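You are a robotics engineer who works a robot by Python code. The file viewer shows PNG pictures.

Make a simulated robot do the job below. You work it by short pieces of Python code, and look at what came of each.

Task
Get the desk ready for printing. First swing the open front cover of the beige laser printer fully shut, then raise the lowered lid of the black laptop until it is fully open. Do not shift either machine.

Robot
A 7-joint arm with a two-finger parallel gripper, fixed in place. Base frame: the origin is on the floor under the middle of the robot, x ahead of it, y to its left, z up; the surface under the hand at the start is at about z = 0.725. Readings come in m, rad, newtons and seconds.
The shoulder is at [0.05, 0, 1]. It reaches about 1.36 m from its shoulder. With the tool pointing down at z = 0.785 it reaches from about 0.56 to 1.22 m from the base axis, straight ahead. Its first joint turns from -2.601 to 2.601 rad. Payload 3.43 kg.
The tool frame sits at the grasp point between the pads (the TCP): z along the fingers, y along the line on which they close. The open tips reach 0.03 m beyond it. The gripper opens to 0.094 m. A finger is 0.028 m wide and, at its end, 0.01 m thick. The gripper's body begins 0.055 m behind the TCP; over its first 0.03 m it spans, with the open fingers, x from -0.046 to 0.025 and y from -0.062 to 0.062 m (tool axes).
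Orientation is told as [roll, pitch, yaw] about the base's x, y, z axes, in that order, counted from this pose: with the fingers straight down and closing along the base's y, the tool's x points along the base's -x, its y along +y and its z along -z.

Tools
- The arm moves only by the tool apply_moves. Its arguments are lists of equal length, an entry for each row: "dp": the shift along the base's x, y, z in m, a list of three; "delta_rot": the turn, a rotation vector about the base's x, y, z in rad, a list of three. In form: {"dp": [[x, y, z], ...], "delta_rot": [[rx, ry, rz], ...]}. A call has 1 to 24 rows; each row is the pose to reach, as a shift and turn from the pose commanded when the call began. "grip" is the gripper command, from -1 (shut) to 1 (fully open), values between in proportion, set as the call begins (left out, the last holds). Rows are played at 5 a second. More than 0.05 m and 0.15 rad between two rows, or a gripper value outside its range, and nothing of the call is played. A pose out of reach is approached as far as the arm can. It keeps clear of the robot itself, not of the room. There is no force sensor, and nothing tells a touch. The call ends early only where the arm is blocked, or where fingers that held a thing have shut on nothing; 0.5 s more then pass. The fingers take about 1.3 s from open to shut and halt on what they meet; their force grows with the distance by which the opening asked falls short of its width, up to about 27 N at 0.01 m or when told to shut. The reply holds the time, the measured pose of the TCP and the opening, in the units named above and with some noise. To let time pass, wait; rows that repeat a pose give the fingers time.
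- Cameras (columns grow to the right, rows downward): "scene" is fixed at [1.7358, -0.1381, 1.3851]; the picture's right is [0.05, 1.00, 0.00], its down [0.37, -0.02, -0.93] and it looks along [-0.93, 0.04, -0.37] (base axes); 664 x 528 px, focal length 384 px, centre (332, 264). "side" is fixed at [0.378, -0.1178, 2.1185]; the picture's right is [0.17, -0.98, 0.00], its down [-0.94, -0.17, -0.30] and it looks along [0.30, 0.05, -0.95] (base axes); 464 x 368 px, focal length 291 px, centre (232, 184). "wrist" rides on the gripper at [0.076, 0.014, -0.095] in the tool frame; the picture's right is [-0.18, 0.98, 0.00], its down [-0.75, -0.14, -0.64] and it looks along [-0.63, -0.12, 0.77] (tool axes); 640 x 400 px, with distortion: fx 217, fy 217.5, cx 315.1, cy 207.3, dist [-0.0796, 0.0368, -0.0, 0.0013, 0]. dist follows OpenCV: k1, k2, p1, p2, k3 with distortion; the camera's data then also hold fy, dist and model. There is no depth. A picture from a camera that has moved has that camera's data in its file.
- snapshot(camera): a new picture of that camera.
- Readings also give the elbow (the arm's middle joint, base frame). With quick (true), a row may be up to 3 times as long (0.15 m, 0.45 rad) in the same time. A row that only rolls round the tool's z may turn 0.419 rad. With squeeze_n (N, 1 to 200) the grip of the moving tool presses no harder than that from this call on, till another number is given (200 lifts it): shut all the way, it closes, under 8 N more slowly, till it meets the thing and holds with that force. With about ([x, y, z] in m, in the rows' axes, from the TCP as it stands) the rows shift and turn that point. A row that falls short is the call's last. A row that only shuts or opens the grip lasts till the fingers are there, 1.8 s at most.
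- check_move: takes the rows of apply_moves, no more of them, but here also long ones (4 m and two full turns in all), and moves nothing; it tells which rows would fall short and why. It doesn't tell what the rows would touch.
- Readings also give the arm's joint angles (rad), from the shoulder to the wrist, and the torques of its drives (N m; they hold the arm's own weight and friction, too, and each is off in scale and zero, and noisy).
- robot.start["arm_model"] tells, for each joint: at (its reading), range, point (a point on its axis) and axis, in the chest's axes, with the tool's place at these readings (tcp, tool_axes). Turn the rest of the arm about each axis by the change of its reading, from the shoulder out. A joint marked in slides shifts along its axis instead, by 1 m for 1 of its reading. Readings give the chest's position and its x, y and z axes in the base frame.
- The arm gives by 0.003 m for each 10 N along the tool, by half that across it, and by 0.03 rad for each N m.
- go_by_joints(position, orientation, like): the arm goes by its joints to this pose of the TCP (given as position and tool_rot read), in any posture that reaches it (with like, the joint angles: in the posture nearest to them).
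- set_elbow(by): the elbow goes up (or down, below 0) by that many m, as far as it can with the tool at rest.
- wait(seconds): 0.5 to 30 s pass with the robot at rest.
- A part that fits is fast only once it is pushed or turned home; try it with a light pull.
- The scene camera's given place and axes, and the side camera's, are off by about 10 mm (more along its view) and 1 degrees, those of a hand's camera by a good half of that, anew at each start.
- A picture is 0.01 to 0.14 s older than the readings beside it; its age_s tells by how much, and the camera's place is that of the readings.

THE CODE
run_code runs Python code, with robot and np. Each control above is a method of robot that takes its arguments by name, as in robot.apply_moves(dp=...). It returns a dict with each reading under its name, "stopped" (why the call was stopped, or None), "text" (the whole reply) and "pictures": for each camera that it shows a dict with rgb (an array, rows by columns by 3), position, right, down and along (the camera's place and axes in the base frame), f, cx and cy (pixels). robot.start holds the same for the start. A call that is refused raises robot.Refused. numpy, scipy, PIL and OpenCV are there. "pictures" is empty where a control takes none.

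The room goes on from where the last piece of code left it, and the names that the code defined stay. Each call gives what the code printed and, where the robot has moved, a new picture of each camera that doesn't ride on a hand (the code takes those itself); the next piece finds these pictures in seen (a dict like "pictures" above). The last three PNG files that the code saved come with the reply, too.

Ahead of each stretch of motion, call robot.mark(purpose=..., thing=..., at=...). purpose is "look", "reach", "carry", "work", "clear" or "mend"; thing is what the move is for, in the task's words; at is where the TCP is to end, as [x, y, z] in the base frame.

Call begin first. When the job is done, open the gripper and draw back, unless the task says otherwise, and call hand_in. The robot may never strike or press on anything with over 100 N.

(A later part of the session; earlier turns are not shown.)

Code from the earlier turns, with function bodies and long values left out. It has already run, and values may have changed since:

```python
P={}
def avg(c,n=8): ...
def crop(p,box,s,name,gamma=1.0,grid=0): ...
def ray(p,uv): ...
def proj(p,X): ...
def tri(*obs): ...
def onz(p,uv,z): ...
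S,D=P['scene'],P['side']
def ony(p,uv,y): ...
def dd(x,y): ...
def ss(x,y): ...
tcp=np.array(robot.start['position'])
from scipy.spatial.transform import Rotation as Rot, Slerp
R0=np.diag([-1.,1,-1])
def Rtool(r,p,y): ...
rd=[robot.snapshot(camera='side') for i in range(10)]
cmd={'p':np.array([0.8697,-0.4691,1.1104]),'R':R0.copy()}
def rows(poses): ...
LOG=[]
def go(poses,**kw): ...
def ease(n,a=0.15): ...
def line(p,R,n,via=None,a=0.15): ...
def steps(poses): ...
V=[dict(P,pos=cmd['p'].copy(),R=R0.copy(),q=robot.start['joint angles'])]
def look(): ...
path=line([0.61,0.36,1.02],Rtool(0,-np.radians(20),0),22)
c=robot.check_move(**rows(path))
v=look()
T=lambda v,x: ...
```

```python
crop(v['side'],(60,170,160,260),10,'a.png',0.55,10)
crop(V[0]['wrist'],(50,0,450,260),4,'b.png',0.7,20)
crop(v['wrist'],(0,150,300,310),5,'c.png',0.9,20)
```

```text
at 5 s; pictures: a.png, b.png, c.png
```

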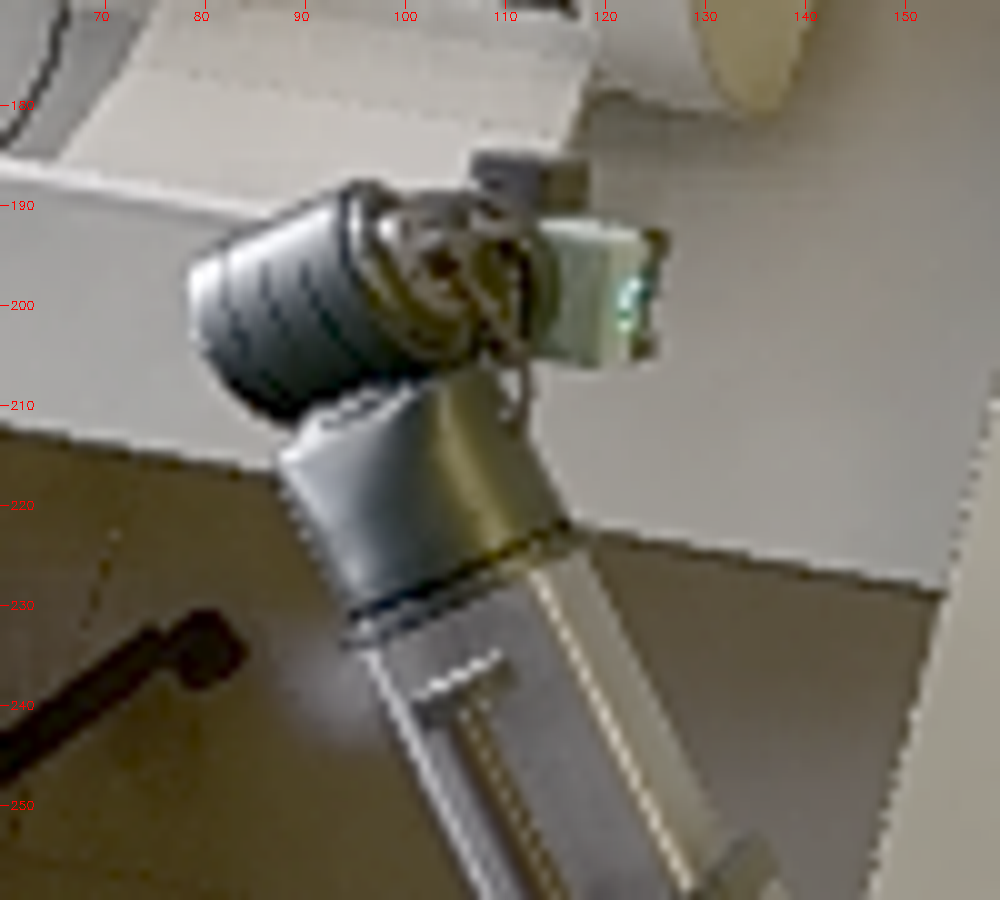

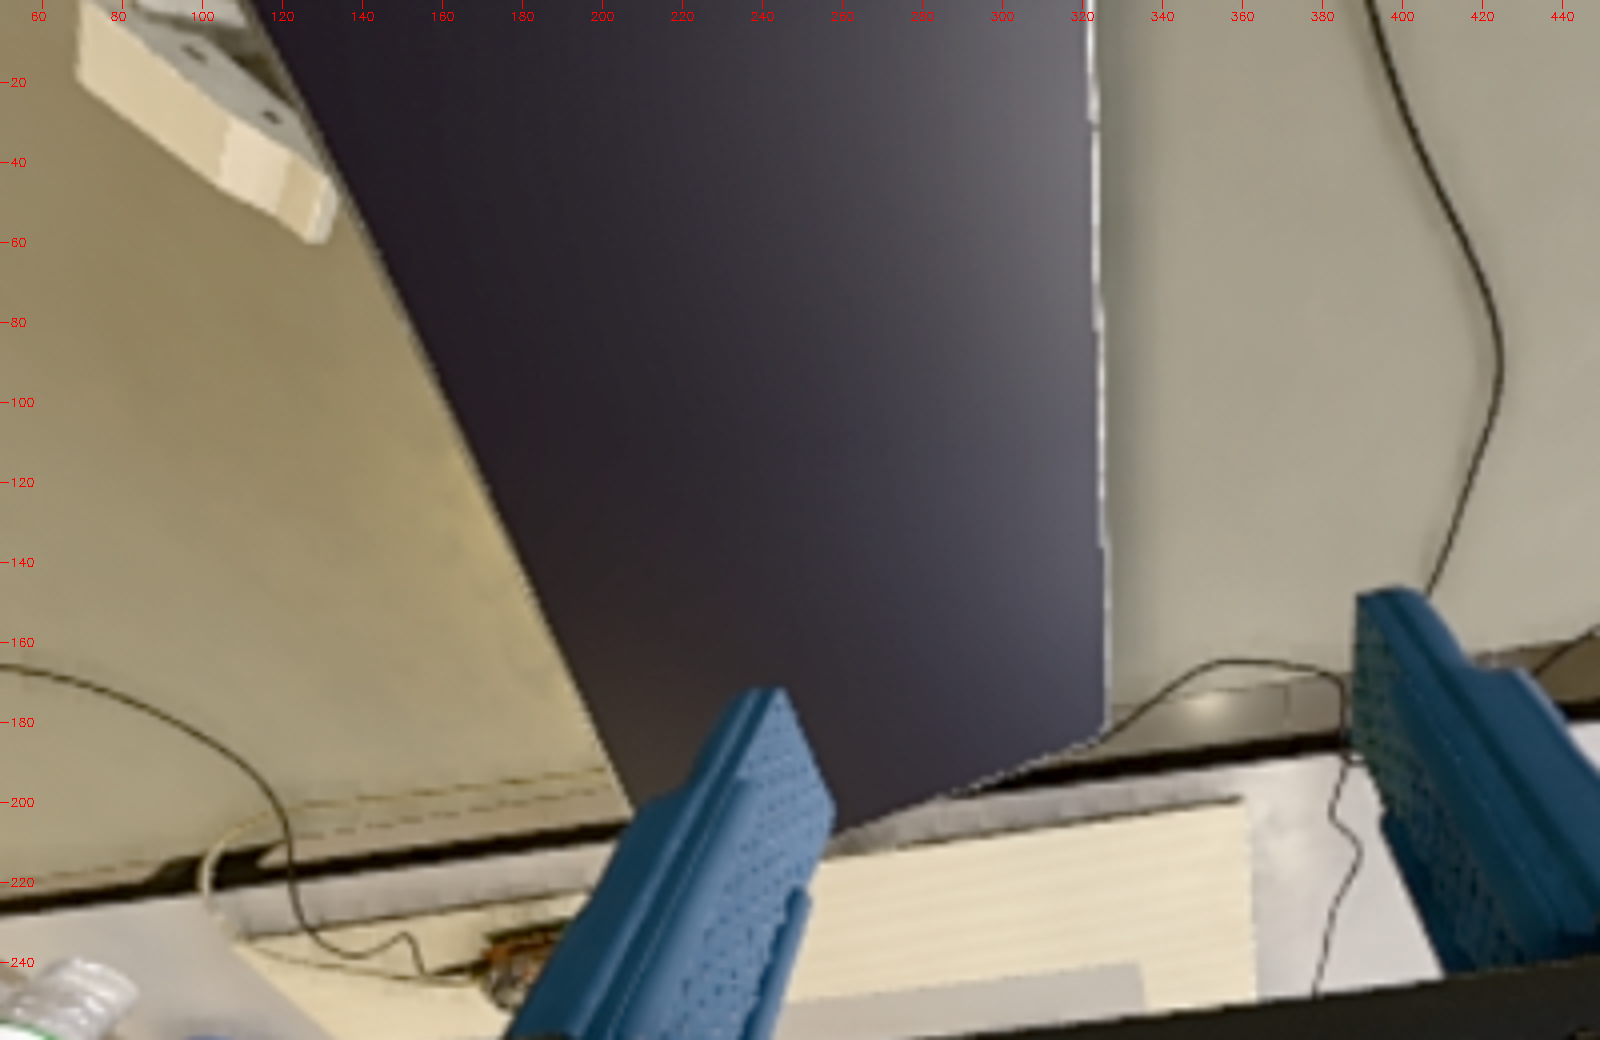

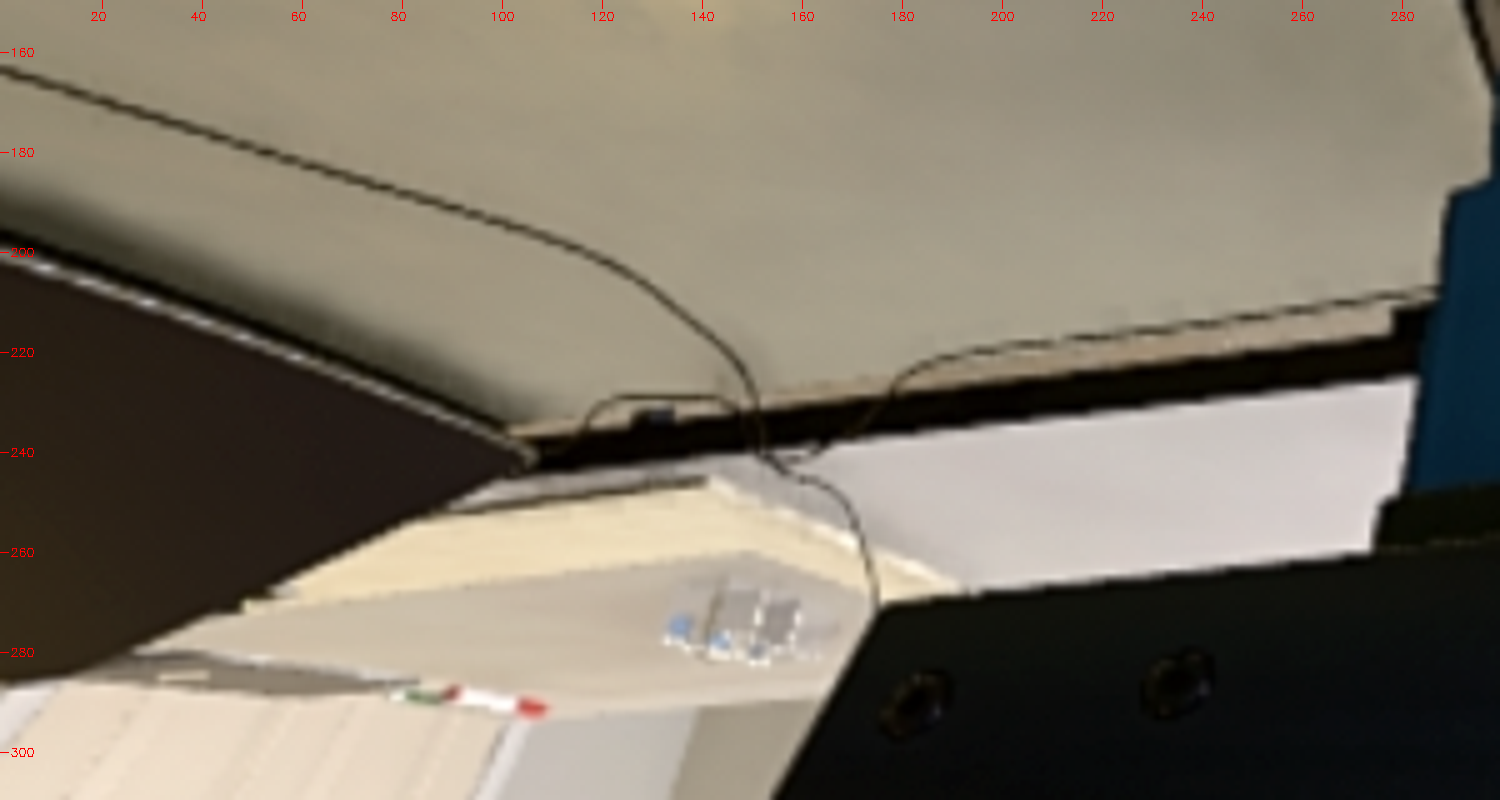

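```python
from scipy.optimize import least_squares
def mk(x0,y0,s): return lambda X,Y:(x0+X/s-.5,y0+Y/s-.5)
w1=mk(350,20,5); w0=mk(50,0,4); w1b=mk(0,150,5); sl_=mk(10,270,5); dl=mk(290,110,7); dl2=mk(295,135,9)
# observations: name -> list of (cam,view,uv,sigma)
OB={
'tipinR':[('wrist',1,w1(544,277),1),('scene',0,ss(172,118),1),('side',0,dd(572,937),1)],
'tipoutR':[('wrist',1,w1(552,238),1),('side',0,dd(570,953),1)],
'tipL':[('scene',0,ss(716,103),1),('side',0,dd(93,855),1)],
'ridgeR':[('wrist',1,w1(518,165),1),('scene',0,ss(152,155),2)],
'cornoutR':[('wrist',1,w1(403,142),1),('scene',0,ss(148,295),1.5),('side',0,dd(648,965),1.5)],
'corninR':[('wrist',1,w1(407,183),1),('scene',0,ss(162,295),1)],
'creaseLi':[('wrist',1,w1(1040,683),1),('side',0,dd(240,497),1),('scene',0,ss(1055,338),2)],
'creaseLo':[('wrist',1,w1(1375,630),1),('side',0,dd(80,478),1)],
'creaseRi':[('wrist',1,w1(318,790),1),('side',0,dd(715,578),1)],
'creaseRo':[('wrist',1,w1(160,805),1),('side',0,dd(830,590),1),('scene',0,ss(250,363),2)],
'topedgeL':[('wrist',1,w1(845,820),1.5),('side',0,dd(305,352),1)],
'btn1':[('wrist',1,w1(150,1002),1),('side',0,dd(927,222),.7),('scene',0,ss(703,815),.7)],
'btn2':[('side',0,dd(937,185),.7),('scene',0,ss(757,868),.7)],
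'led':[('wrist',1,w1(175,982),.7),('side',0,dd(890,255),.7),('scene',0,ss(692,775),.7)],
'toprearL':[('wrist',1,w1(650,918),2),('side',0,dd(415,172),1)],
'label':[('wrist',1,w1(527,541),1),('side',0,dd(577,612),1)],
'board':[('wrist',0,w0(1243,800),1),('wrist',1,w1b(708,484),1),('scene',0,sl_(853,903),1),('side',0,dl(146,178),1)],
'mat':[('wrist',0,w0(1140,961),1),('wrist',1,w1b(752,550),1.5),('side',0,dl(280,32),1)],
'lidfarhinge':[('wrist',0,w0(1105,738),1.5),('wrist',1,w1b(535,460),1.5),('scene',0,sl_(712,793),1.5),('side',0,dl2(272,137),1.5)],
'lidnearhinge':[('scene',0,sl_(1027,305),1.5),('side',0,dl2(131,787),1.5)],
'lidnearfree':[('scene',0,sl_(630,104),1.5),('side',0,dl2(688,868),1.5)],
'lidfarfree':[('scene',0,sl_(112,515),1.5),('side',0,dl2(789,142),1.5)],
'deskcorner':[('scene',0,(417,286.5),1),('side',0,(143,273.3),1)],
'plug':[('scene',0,(517.2,431.5),1),('side',0,(172,132),1)],
}
ZP={'deskcorner':(0.725,0.004)}
# known points in tool frame
KN=[('scene',0,(0,-0.052,0.03),(144,251.5),1),('scene',0,(0,0.052,0.03),(190,250.6),1),('scene',1,(0,0,0.03),(470.6,245.3),1),
('scene',1,(0,0,-0.2),(470.5,170),1.5),('scene',0,(0,0,-0.2),(149.5,147.5),1.5),('side',0,(0,0,-0.2),(370.9,134.5),1.5),('side',1,(0,0,-0.2),(94.5,199.3),1.5),
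('wrist',0,(0.014,-0.047,0.03),w0(783,688),3),('wrist',0,(0.014,0.047,0.03),w0(1356,594),3),('wrist',1,(0.014,0,0.03),(313,160),3)]
def corr(vi,c,th):
    p=dict(V[vi][c])
    if c=='wrist':
        Rv=V[vi]['R']; t=Rv@th[12:15]; w=Rv@th[15:18]
        if 18+3*vi+3<=len(th): w=w+th[18+3*vi:21+3*vi]
    else:
        k=0 if c=='scene' else 6; t=th[k:k+3]; w=th[k+3:k+6]
    Q=Rot.from_rotvec(w).as_matrix()
    p['position']=np.array(p['position'])+t
    for a in ['right','down','along']: p[a]=Q@np.array(p[a])
    return p
def bundle():
    global TH,PT
    names=list(OB); nt=18+3*len(V)
    x0=np.r_[np.zeros(nt),np.concatenate([tri(*[(V[vi][c],uv) for c,vi,uv,s in OB[n]])[0] for n in names])]
    sig=np.r_[[.008]*3,[.012]*3,[.008]*3,[.012]*3,[.004]*3,[.007]*3,[.002]*(3*len(V))]
    def res(x):
        th=x[:nt];r=[th/sig];C={}
        def g(c,vi):
            if (c,vi) not in C: C[c,vi]=corr(vi,c,th)
            return C[c,vi]
        for i,n in enumerate(names):
            X=x[nt+3*i:nt+3*i+3]
            for c,vi,uv,s in OB[n]: r.append((proj(g(c,vi),X)[0]-uv)/s)
            if n in ZP: r.append([(X[2]-ZP[n][0])/ZP[n][1]])
        for c,vi,xt,uv,s in KN: r.append((proj(g(c,vi),T(V[vi],xt))[0]-uv)/s)
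        return np.concatenate(r)
    o=least_squares(res,x0,loss='soft_l1'); TH=o.x[:nt]; PT={n:o.x[nt+3*i:nt+3*i+3] for i,n in enumerate(names)}
    sd=np.sqrt(np.diag(np.linalg.inv(o.jac.T@o.jac)))
    print('rms',np.sqrt(np.mean(o.fun**2)),'max',np.abs(o.fun).max());print(TH.reshape(-1,3))
    for i,n in enumerate(names): print(n,PT[n],sd[nt+3*i:nt+3*i+3])
bundle()
W=corr(1,'wrist',TH); yR=np.mean([PT[n][1] for n in ['tipinR','corninR','cornoutR']]); yL=PT['creaseLi'][1]
for q in [(544,277),(552,238),(518,165),(403,142),(407,183),(345,250),(300,350),(315,355),(287,457),(287,497),(318,790),(302,888)]: print(q,ony(W,w1(*q),yR))
for q in [(980,340),(1030,450),(1050,580),(1040,683),(945,785),(870,818),(845,820)]: print(q,ony(W,w1(*q),yL))
```

```text
rms 0.30412614951885364 max 1.018304442481004
[[-0.0064  0.0056 -0.0026]
 [-0.0019 -0.0008 -0.0062]
 [-0.0002  0.0014 -0.0042]
 [-0.0014 -0.0122 -0.0049]
 [ 0.0017 -0.0011 -0.0006]
 [-0.0004  0.0035 -0.0052]
 [ 0.0003  0.0004  0.0002]
 [-0.0003 -0.0001  0.0001]]
tipinR [0.6439 0.5126 0.8657] [0.0027 0.0025 0.0033]
tipoutR [0.6352 0.5104 0.8671] [0.0078 0.008  0.0127]
tipL [0.6431 0.738  0.8654] [0.0049 0.0046 0.0048]
ridgeR [0.6329 0.5122 0.8428] [0.0036 0.0036 0.0056]
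cornoutR [0.6509 0.5119 0.7888] [0.0031 0.0028 0.0048]
corninR [0.6586 0.5135 0.7932] [0.0028 0.0025 0.0037]
creaseLi [0.8239 0.74   0.8579] [0.0039 0.0042 0.0037]
creaseLo [0.8199 0.8154 0.8603] [0.0063 0.0084 0.0057]
creaseRi [0.8231 0.5055 0.8599] [0.0075 0.0038 0.006 ]
creaseRo [0.8248 0.4517 0.8558] [0.0047 0.0024 0.0038]
topedgeL [0.9071 0.7364 0.8519] [0.0076 0.0074 0.0069]
btn1 [1.0386 0.4726 0.8296] [0.0033 0.0027 0.0032]
btn2 [1.0601 0.4741 0.8281] [0.0038 0.0035 0.0039]
led [1.0187 0.4835 0.8288] [0.0032 0.0025 0.0031]
toprearL [1.0243 0.7298 0.8266] [0.0093 0.0086 0.0095]
label [0.8338 0.6253 0.745 ] [0.0092 0.0075 0.0104]
board [ 1.1491 -0.4009  0.7641] [0.0031 0.0026 0.0033]
mat [ 1.2863 -0.4871  0.7679] [0.0069 0.0038 0.0069]
lidfarhinge [ 1.0842 -0.4811  0.7609] [0.004  0.0032 0.0042]
lidnearhinge [ 0.6952 -0.4357  0.7585] [0.0071 0.0044 0.0065]
lidnearfree [ 0.669  -0.6611  0.889 ] [0.0067 0.0051 0.0058]
lidfarfree [ 1.0545 -0.7067  0.8901] [0.0062 0.0053 0.0053]
deskcorner [0.3396 0.2851 0.7231] [0.0054 0.0039 0.0038]
plug [1.076  0.3279 0.6973] [0.0048 0.0041 0.0054]
(544, 277) [0.644  0.5127 0.8657]
(552, 238) [0.6375 0.5127 0.8633]
(518, 165) [0.6334 0.5127 0.8419]
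(403, 142) [0.6517 0.5127 0.7869]
(407, 183) [0.6577 0.5127 0.7949]
(345, 250) [0.6878 0.5127 0.7676]
(300, 350) [0.7287 0.5127 0.7503]
(315, 355) [0.723  0.5127 0.7628]
(287, 457) [0.7642 0.5127 0.7578]
(287, 497) [0.7756 0.5127 0.765 ]
(318, 790) [0.8402 0.5127 0.8479]
(302, 888) [0.8871 0.5127 0.8608]
(980, 340) [0.7684 0.74   0.755 ]
(1030, 450) [0.7808 0.74   0.7966]
(1050, 580) [0.8017 0.74   0.834 ]
(1040, 683) [0.8237 0.74   0.8581]
(945, 785) [0.8693 0.74   0.8647]
(870, 818) [0.9017 0.74   0.8557]
(845, 820) [0.9116 0.74   0.8494]
at 5 s; pictures: none, as the robot has not moved
```

```python
path=line([0.585,0.625,0.835],Rtool(0,-np.radians(40),0),11,via=[[0.55,0.60,0.96]],a=0.25)
print(steps(path)); print(robot.check_move(**rows(path))['text'])
for p,R in path: print(p+R@np.array([-0.014,0.01,0.03]))
robot.mark(purpose='reach',thing='front cover of the laser printer',at=[0.585,0.625,0.835])
go(path)
v=look()
crop(v['wrist'],(0,0,640,400),2,'a.png',0.9,40)
crop(v['scene'],(474,190,664,400),6,'b.png',0.8,10)
```

```text
(np.float64(0.04177053319919327), 0.042311012169559625)
every row is in reach
[0.6318 0.3772 0.995 ]
[0.6271 0.3986 0.9897]
[0.6199 0.4336 0.98  ]
[0.6127 0.4721 0.9671]
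[0.6067 0.5098 0.9514]
[0.6024 0.5459 0.9323]
[0.6005 0.5793 0.9086]
[0.6022 0.6077 0.8793]
[0.6077 0.6263 0.8483]
[0.613  0.6334 0.8279]
[0.615 0.635 0.821]
time_s: 7.4
position: [0.586, 0.6262, 0.8353]
tool_rot: [-0.005, -0.701, -0.001]
opening: 0.0
joint angles: [-0.995, 1.553, 0.101, 0.147, -0.621, -1.204, 1.122]
joint torques: [-1.89, 24.73, 0.58, -3.55, -0.61, 0.37, -0.15]
elbow: [0.4014, 0.5441, 0.9906]
joints allow a turn about the tool's z of: [1.745, -4.014]
chest position: [-0.0, -0.0003, 0.9993]
chest axes: [[1.0, 0.0, 0.0], [0.0, 1.0, 0.0], [0.0, 0.0, 1.0]]
stopped None err [0.001  0.0012 0.0003]
at 7 s; pictures: scene, side, a.png, b.png
```

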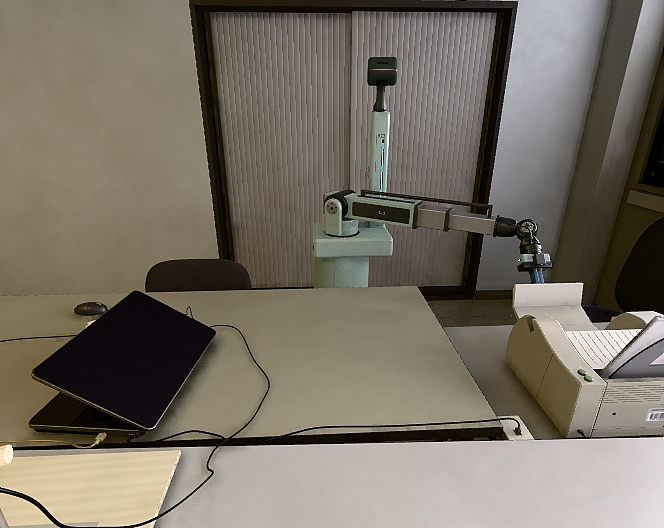

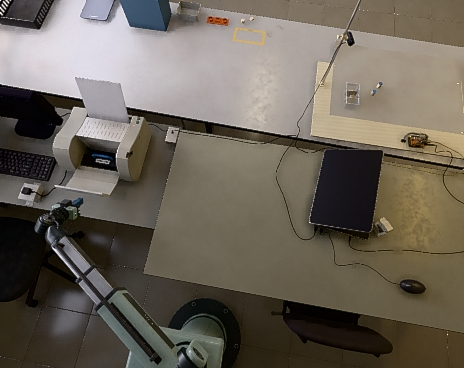

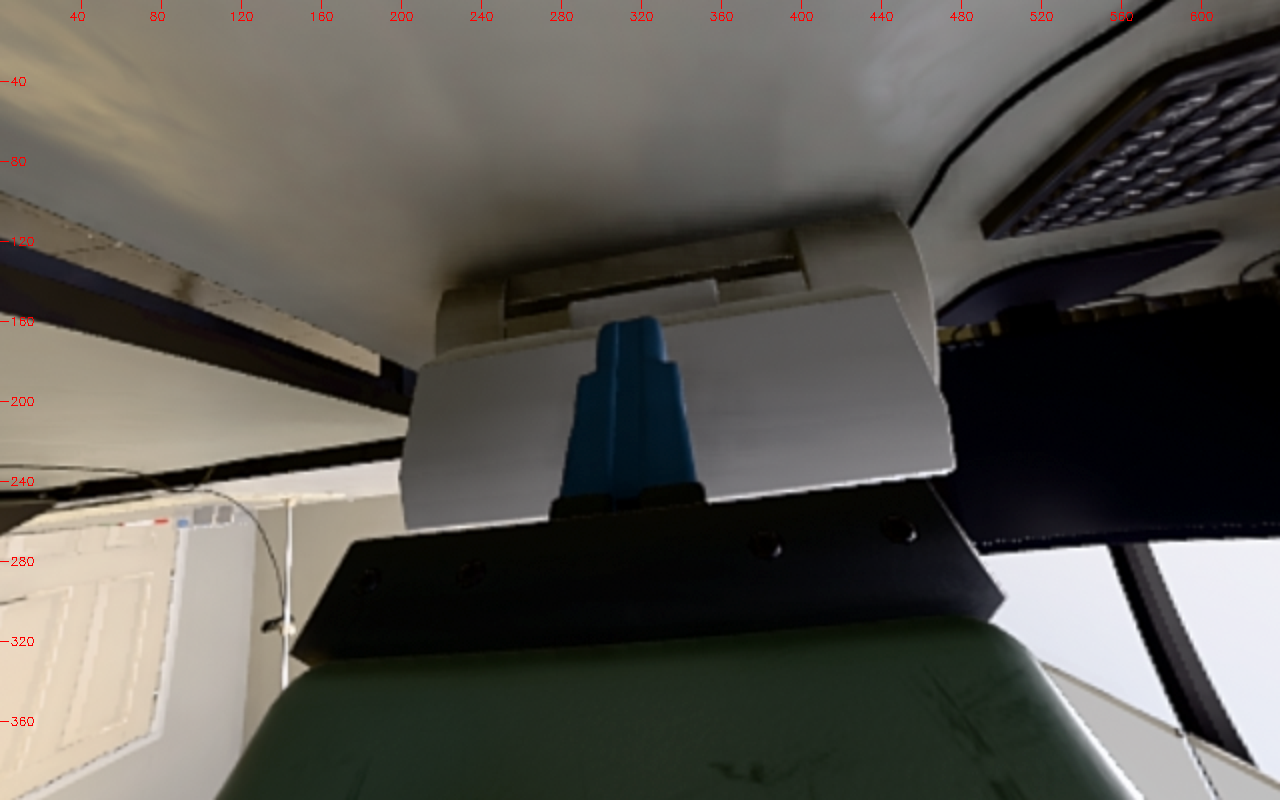

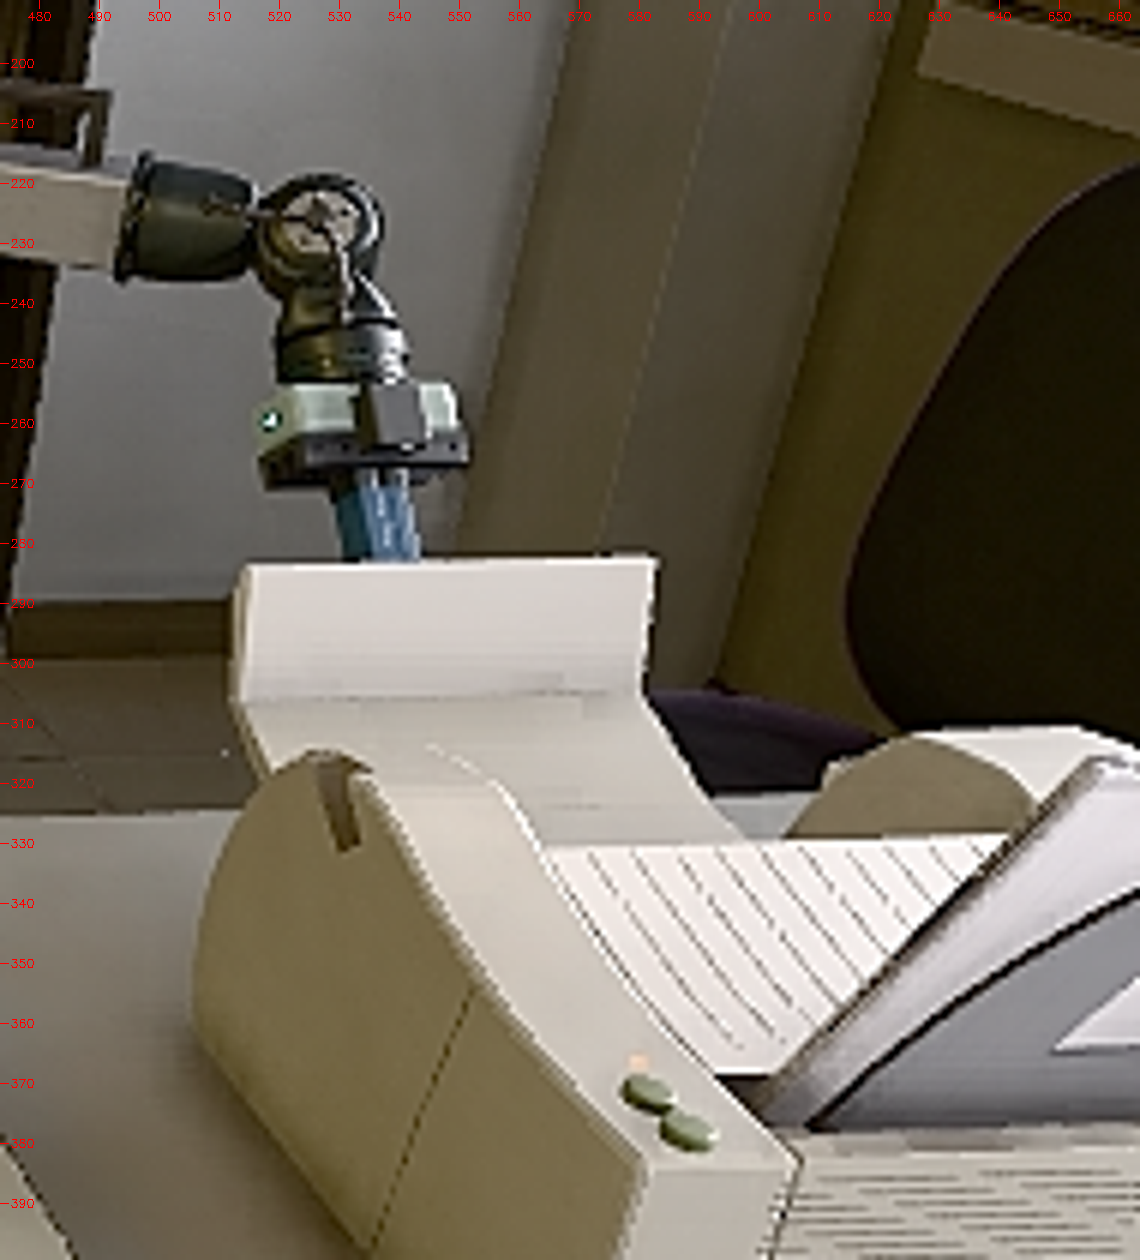

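```python
w2=mk(0,0,2)
OB['cornoutR'].append(('wrist',2,w2(421,364),1)); OB['ridgeR'].append(('wrist',2,w2(399,478),1.5)); OB['tipoutR'].append(('wrist',2,w2(405,527),1))
OB['cornoutL']=[('wrist',2,w2(893,291),1),('side',0,dd(208,880),3)]
OB['tipL'].append(('wrist',2,w2(954,470),2))
KN.append(('scene',2,(0,0,-0.2),mk(474,190,6)(320,232),1))
bundle()
W=corr(2,'wrist',TH)
for q in [(893,291),(947,405),(955,466)]: print(q,ony(W,w2(*q),PT['tipL'][1]))
```

```text
rms 0.3306952045266586 max 1.0161369004043468
[[-0.0066  0.0061 -0.0009]
 [-0.0032 -0.0032 -0.0062]
 [-0.0001  0.0013 -0.004 ]
 [-0.0015 -0.0122 -0.005 ]
 [ 0.0018 -0.0013 -0.0011]
 [ 0.0005  0.0047 -0.006 ]
 [ 0.0002  0.0002  0.0001]
 [-0.0002  0.0002  0.0002]
 [-0.0001 -0.0001 -0.0002]]
tipinR [0.6443 0.5133 0.864 ] [0.0026 0.0023 0.0031]
tipoutR [0.6382 0.5138 0.8608] [0.0023 0.0014 0.0016]
tipL [0.6429 0.7392 0.863 ] [0.0035 0.0022 0.0019]
ridgeR [0.6342 0.514  0.8395] [0.0024 0.0015 0.0018]
cornoutR [0.6527 0.5141 0.7828] [0.0026 0.0015 0.0018]
corninR [0.6589 0.514  0.7911] [0.0027 0.0022 0.0033]
creaseLi [0.8241 0.741  0.8566] [0.0038 0.004  0.0033]
creaseLo [0.82   0.8166 0.8591] [0.0064 0.0086 0.0053]
creaseRi [0.8236 0.5058 0.8588] [0.0073 0.0038 0.0059]
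creaseRo [0.8255 0.4518 0.8546] [0.0045 0.0024 0.0036]
topedgeL [0.9077 0.7374 0.8505] [0.0075 0.0073 0.0066]
btn1 [1.0392 0.4728 0.8285] [0.003  0.0027 0.0028]
btn2 [1.0608 0.4743 0.8271] [0.0035 0.0034 0.0036]
led [1.0194 0.4837 0.8276] [0.003  0.0024 0.0027]
toprearL [1.0252 0.7308 0.825 ] [0.0092 0.0086 0.0092]
label [0.8347 0.6263 0.7428] [0.009  0.0074 0.0102]
board [ 1.1492 -0.4015  0.7636] [0.0031 0.0025 0.0033]
mat [ 1.2863 -0.4874  0.7676] [0.0069 0.0038 0.0069]
lidfarhinge [ 1.0843 -0.4818  0.7606] [0.004  0.0031 0.0041]
lidnearhinge [ 0.6955 -0.4362  0.7576] [0.0071 0.0044 0.0065]
lidnearfree [ 0.6692 -0.6615  0.8885] [0.0067 0.0051 0.0058]
lidfarfree [ 1.0546 -0.7074  0.8903] [0.0062 0.0053 0.0053]
deskcorner [0.34   0.2851 0.7221] [0.0054 0.0038 0.0045]
plug [1.0767 0.328  0.6961] [0.0047 0.004  0.0052]
cornoutL [0.6579 0.7404 0.7817] [0.0162 0.0085 0.0065]
(893, 291) [0.6556 0.7392 0.7826]
(947, 405) [0.6374 0.7392 0.8384]
(955, 466) [0.6416 0.7392 0.8615]
at 7 s; pictures: none, as the robot has not moved
```

```python
H=np.array([0.769,0.626,0.751]); C0=np.array([0.641,0.626,0.824])
def cover_pose(deg):
    c=H+Rot.from_rotvec([0,np.radians(deg),0]).apply(C0-H)
    al=np.radians(np.interp(deg,[-8,100],[40,8])); R=Rtool(0,-al,0)
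    return c-R@np.array([-0.013,0,0.03]),R
p0,Rr=cover_pose(0)
path=[(cmd['p']+0.3*(p0-cmd['p']),cover_pose(-6)[1]),(cmd['p']+0.75*(p0-cmd['p']),cover_pose(-2)[1])]+[cover_pose(d) for d in [2.5,8,14,20,26,32,38,44,50,56,62,68,74,79,83.5,87,89]]
print(steps(path)); print(robot.check_move(**rows(path))['text']); print(path[-1][0],cover_pose(100)[0])
robot.mark(purpose='work',thing='front cover of the laser printer',at=list(map(float,cover_pose(101)[0])))
go(path)
v=look()
crop(v['wrist'],(0,0,640,400),2,'a.png',0.9,40)
crop(v['scene'],(494,240,664,400),8,'b.png',0.8,10)
crop(v['side'],(45,100,160,205),10,'c.png',0.8,10)
```

```text
(np.float64(0.01642774536934681), 0.031028075591010472)
every row is in reach
[0.8211 0.626  0.9071] [0.8461 0.626  0.8923]
time_s: 11.7
position: [0.8213, 0.627, 0.9074]
tool_rot: [0.002, -0.199, 0.0]
opening: 0.0
joint angles: [-0.709, 1.677, 0.213, 0.255, -0.126, -1.524, 0.703]
joint torques: [-0.99, 29.82, 7.13, -0.18, -0.18, 0.39, -0.14]
elbow: [0.7037, 0.5605, 1.0917]
joints allow a turn about the tool's z of: [2.269, -3.665]
chest position: [-0.0, -0.0003, 0.9993]
chest axes: [[1.0, 0.0, 0.0], [0.0, 1.0, 0.0], [0.0, 0.0, 1.0]]
stopped None err [0.0002 0.001  0.0003]
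at 12 s; pictures: scene, side, a.png, b.png, c.png
```

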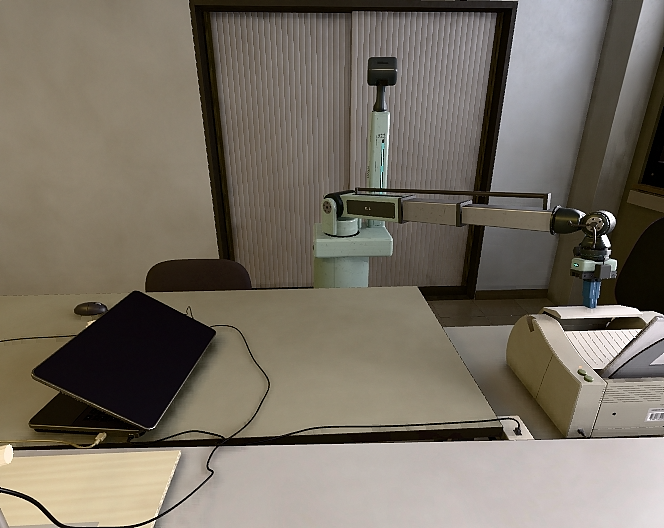

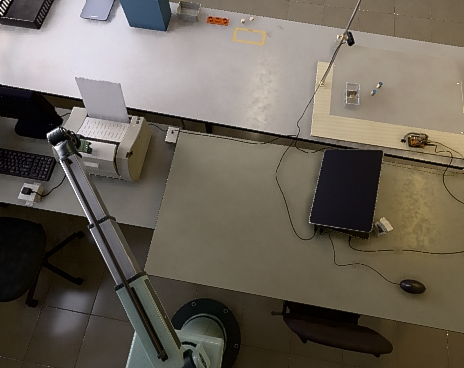

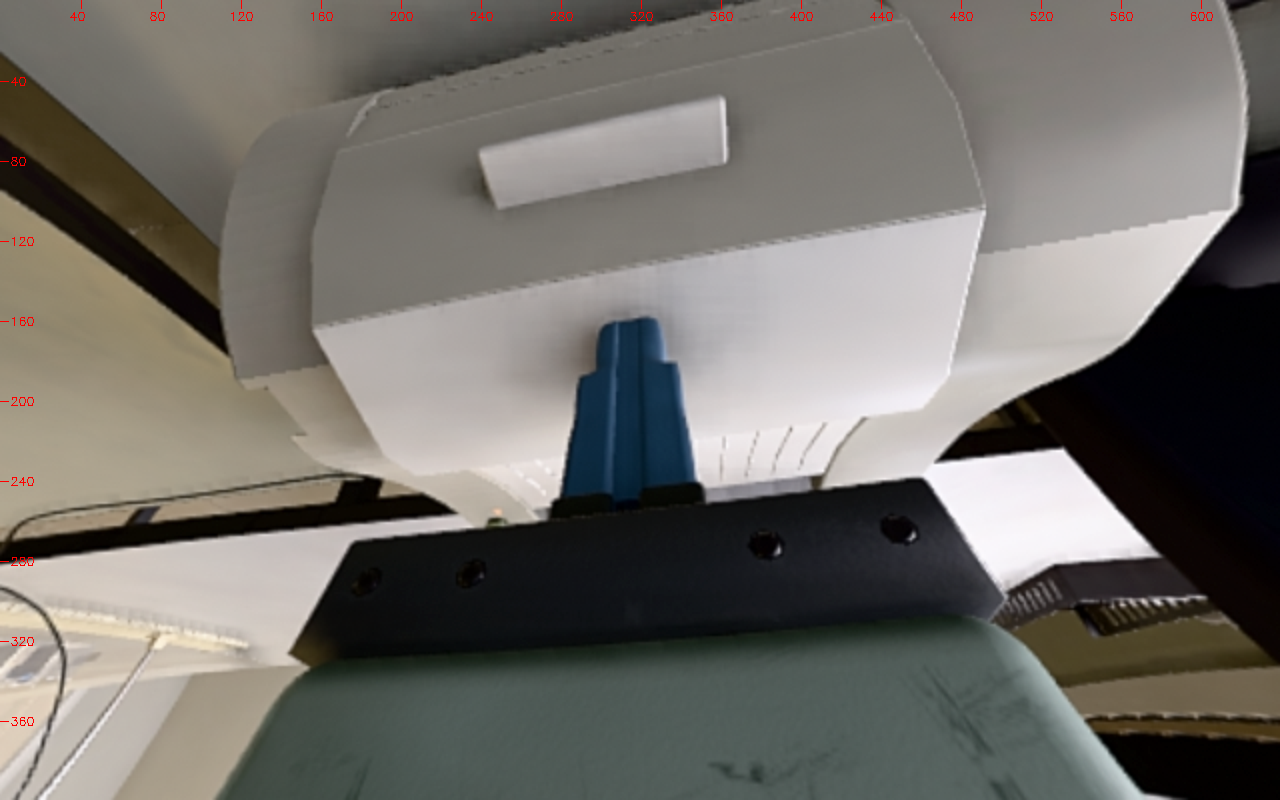

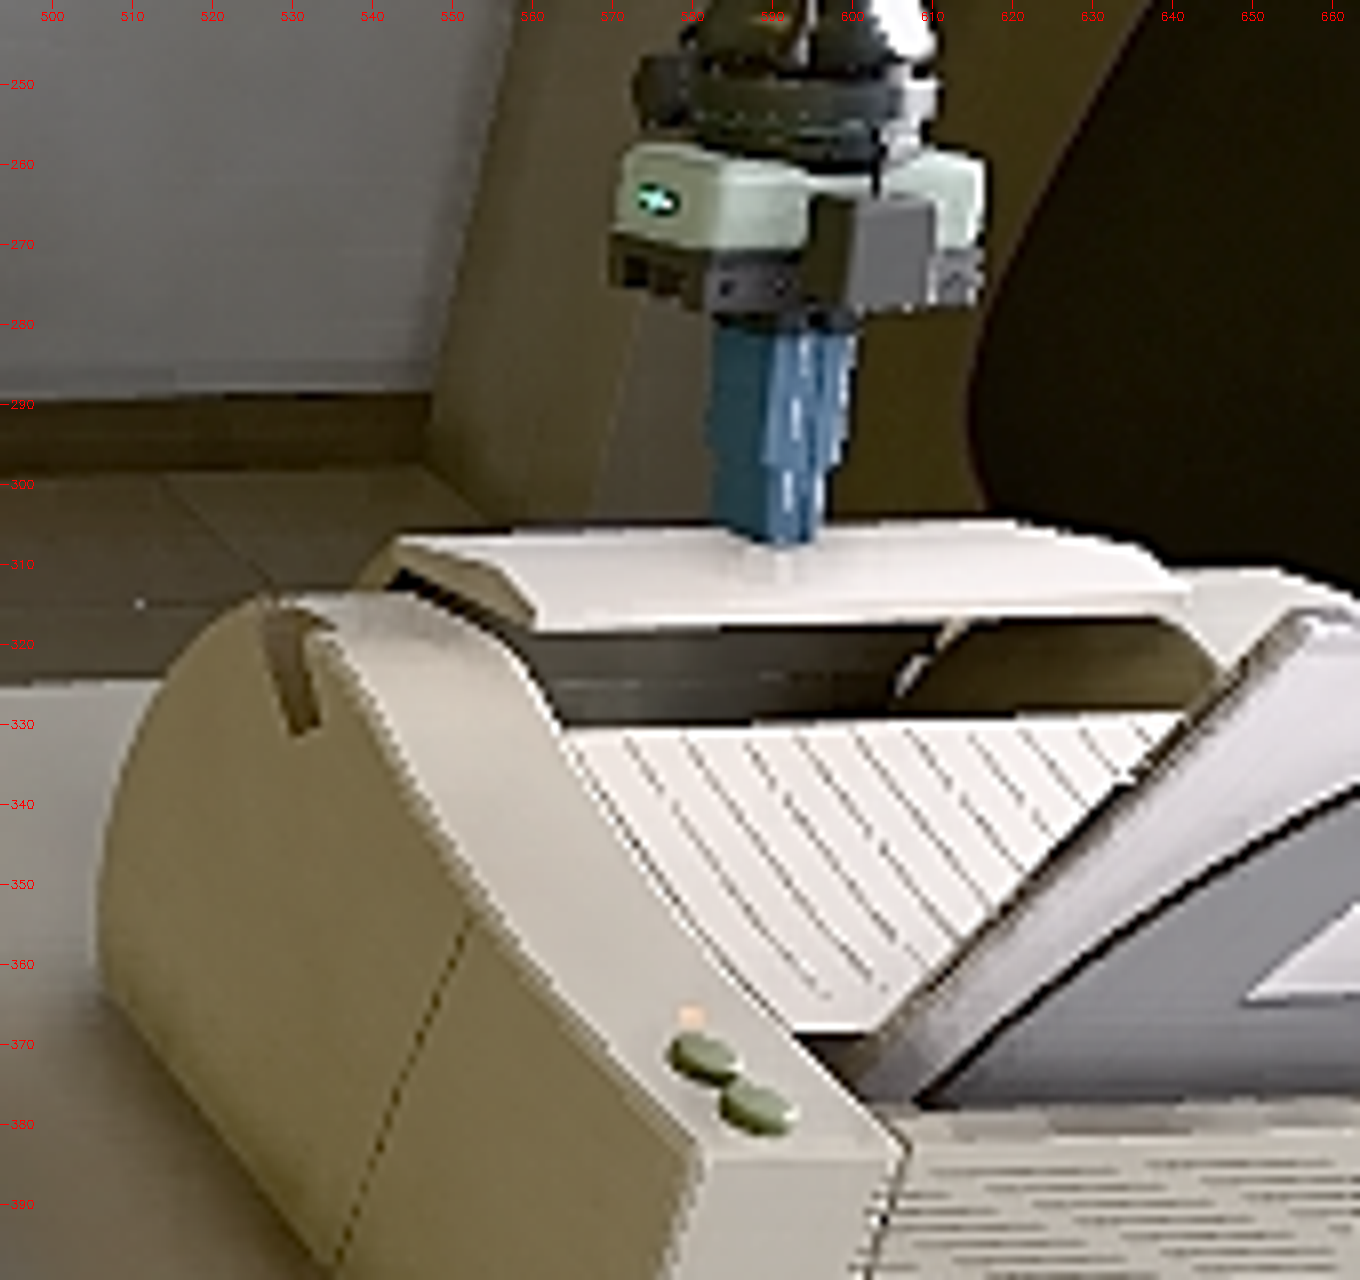

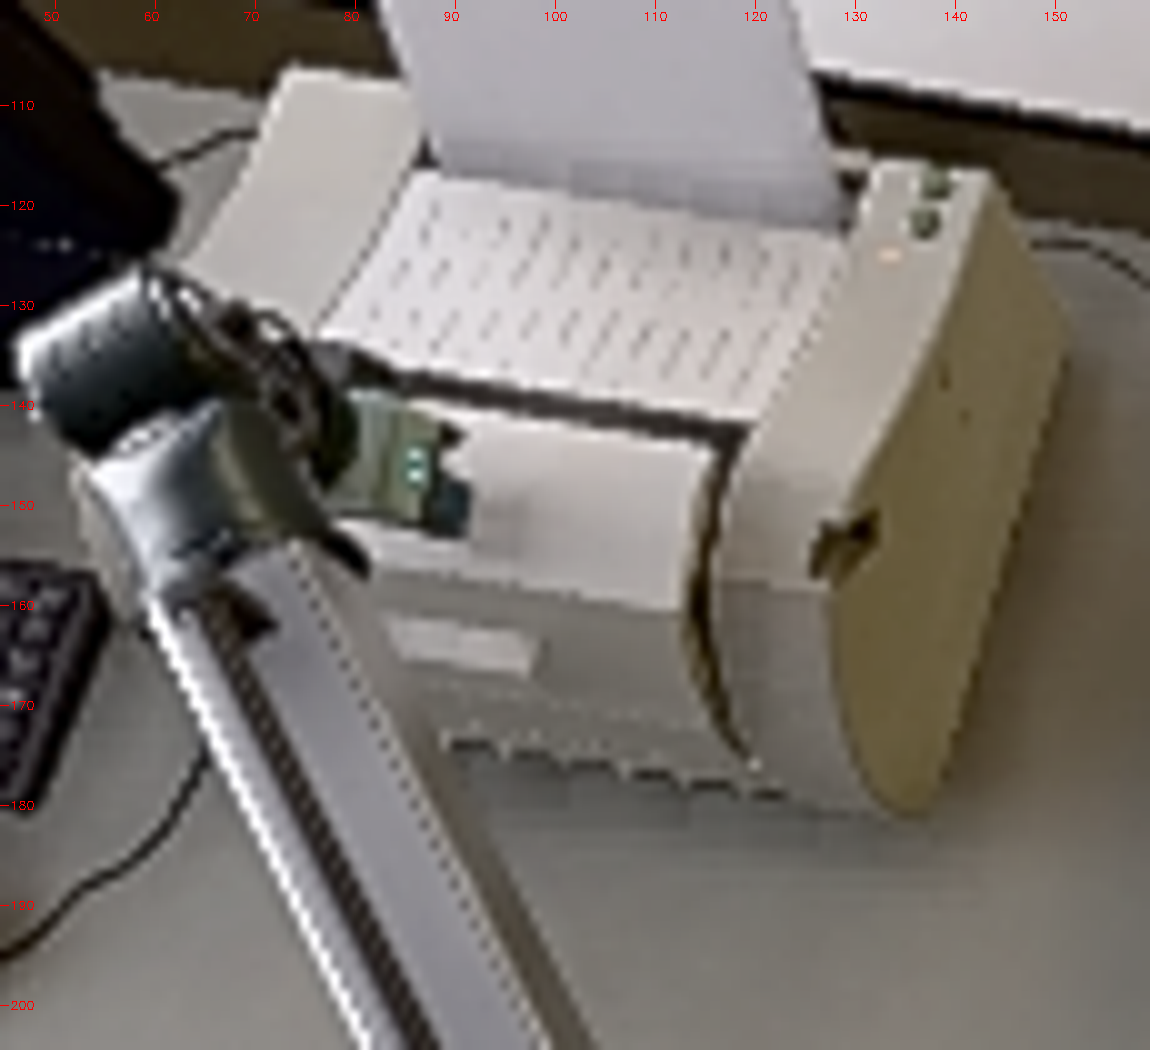

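```python
OB['creaseLo'].append(('wrist',3,w2(1236,208),1.5)); OB['creaseRo'].append(('wrist',3,w2(240,380),1.5)); OB['led'].append(('wrist',3,w2(498,512),1))
s3=mk(494,240,8)
OB['c3R']=[('wrist',3,w2(314,329),1),('scene',0,s3(398,539),1),('side',0,dd(684,610),1)]
OB['c3L']=[('wrist',3,w2(984,208),1),('scene',0,s3(1015,520),1.5)]
OB['t3R']=[('wrist',3,w2(418,474),1),('scene',0,s3(537,612),1.5),('side',0,dd(712,450),1)]
OB['t3L']=[('wrist',3,w2(922,408),1),('scene',0,s3(1193,590),1.5)]
KN.append(('scene',3,(-0.014,0,0.03),s3(797,545),1))
bundle()
W=corr(3,'wrist',TH)
for q in [(984,208),(978,254),(948,376),(922,408),(955,98),(908,20)]: 
    X=ony(W,w2(*q),0.740);print(q,X,np.degrees(np.arctan2(X[2]-H[2],X[0]-H[0])),np.hypot(X[2]-H[2],X[0]-H[0]))
for q in [(314,329),(329,365),(385,457),(418,474)]: 
    X=ony(W,w2(*q),0.513);print(q,X,np.degrees(np.arctan2(X[2]-H[2],X[0]-H[0])),np.hypot(X[2]-H[2],X[0]-H[0]))
```

```text
rms 0.33521824853982096 max 1.1291096810377361
[[-0.0073  0.0043 -0.003 ]
 [-0.0042 -0.0013 -0.0079]
 [ 0.0009  0.002  -0.0031]
 [-0.0021 -0.01   -0.0065]
 [ 0.0019 -0.0008 -0.0019]
 [ 0.0032  0.0079 -0.0047]
 [ 0.0002  0.0003  0.0001]
 [-0.0003  0.0002 -0.0001]
 [-0.0001  0.0001 -0.0004]
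 [ 0.0001 -0.0002  0.0005]]
tipinR [0.6438 0.5132 0.8636] [0.0023 0.0021 0.0029]
tipoutR [0.6376 0.5136 0.8609] [0.0018 0.0014 0.0015]
tipL [0.6425 0.739  0.8627] [0.003  0.0021 0.0018]
ridgeR [0.6335 0.5137 0.8395] [0.0019 0.0015 0.0017]
cornoutR [0.6519 0.5136 0.7827] [0.002  0.0014 0.0016]
corninR [0.6582 0.5137 0.7905] [0.0023 0.002  0.0031]
creaseLi [0.8241 0.7403 0.8555] [0.0033 0.0036 0.003 ]
creaseLo [0.8238 0.8203 0.8555] [0.0041 0.007  0.0047]
creaseRi [0.823  0.5051 0.8581] [0.0071 0.0036 0.0058]
creaseRo [0.8247 0.4511 0.854 ] [0.0019 0.0018 0.002 ]
topedgeL [0.9079 0.7369 0.8489] [0.0072 0.0071 0.0065]
btn1 [1.0386 0.4716 0.8271] [0.0025 0.0022 0.0024]
btn2 [1.0601 0.4731 0.8257] [0.0031 0.003  0.0032]
led [1.0185 0.4829 0.8257] [0.0022 0.0018 0.002 ]
toprearL [1.0254 0.73   0.8231] [0.009  0.0085 0.0091]
label [0.8342 0.6255 0.7416] [0.0087 0.0072 0.0101]
board [ 1.1471 -0.403   0.7634] [0.0027 0.0021 0.0031]
mat [ 1.2826 -0.4886  0.7685] [0.0064 0.0036 0.0068]
lidfarhinge [ 1.082  -0.4832  0.7607] [0.0038 0.0029 0.0042]
lidnearhinge [ 0.6931 -0.4368  0.7577] [0.007  0.0044 0.0064]
lidnearfree [ 0.6667 -0.662   0.8889] [0.0066 0.005  0.0058]
lidfarfree [ 1.0521 -0.7085  0.89  ] [0.0059 0.0052 0.0053]
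deskcorner [0.3386 0.2851 0.7221] [0.0052 0.0037 0.0045]
plug [1.0756 0.3267 0.6948] [0.0044 0.0038 0.005 ]
cornoutL [0.6574 0.7403 0.7815] [0.016  0.0084 0.0066]
c3R [0.8012 0.5131 0.8637] [0.0018 0.0022 0.0023]
c3L [0.8015 0.7374 0.863 ] [0.0025 0.003  0.0037]
t3R [0.8773 0.5136 0.8785] [0.0028 0.0024 0.0023]
t3L [0.8776 0.737  0.8788] [0.0029 0.0022 0.0024]
(984, 208) [0.8035 0.74   0.8597] 72.37480246431657 0.11401530317154444
(978, 254) [0.8155 0.74   0.8659] 67.96468521706505 0.1239943556686532
(948, 376) [0.8584 0.74   0.8794] 55.14877242565667 0.1564981694648892
(922, 408) [0.8823 0.74   0.8755] 47.70660302828062 0.16832338715813389
(955, 98) [0.7833 0.74   0.8265] 79.2517038345331 0.07681865434754791
(908, 20) [0.7705 0.74   0.7832] 87.37387546818303 0.03224959457735745
(314, 329) [0.8013 0.513  0.8635] 73.97917278048881 0.11702837355609359
(329, 365) [0.8131 0.513  0.8701] 69.69327708032354 0.1270375667895421
(385, 457) [0.855  0.513  0.8835] 56.99638551258502 0.15796803610706658
(418, 474) [0.878 0.513 0.878] 49.354140838622484 0.1673907630181084
at 12 s; pictures: none, as the robot has not moved
```

```python
path=[cover_pose(d) for d in [91.5,94.5,97,99,100.5,101.5,102.2]]
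go(path)
v=look()
crop(v['wrist'],(0,0,640,400),2,'a.png',0.9,40)
crop(v['scene'],(494,240,664,400),8,'b.png',0.8,10)
crop(v['side'],(45,100,160,205),10,'c.png',0.8,10)
```

```text
time_s: 13.3
position: [0.8486, 0.6257, 0.8904]
tool_rot: [0.002, -0.137, 0.002]
opening: 0.0
joint angles: [-0.681, 1.66, 0.227, 0.269, -0.086, -1.552, 0.675]
joint torques: [1.3, 27.75, 9.01, 1.54, -0.32, 0.48, -0.09]
elbow: [0.7418, 0.5616, 1.0779]
joints allow a turn about the tool's z of: [2.269, -3.665]
chest position: [-0.0001, -0.0004, 0.9993]
chest axes: [[1.0, 0.0, 0.0001], [0.0, 1.0, 0.0001], [-0.0001, -0.0001, 1.0]]
stopped None err [-0.0018 -0.0003  0.0018]
at 13 s; pictures: scene, side, a.png, b.png, c.png
```

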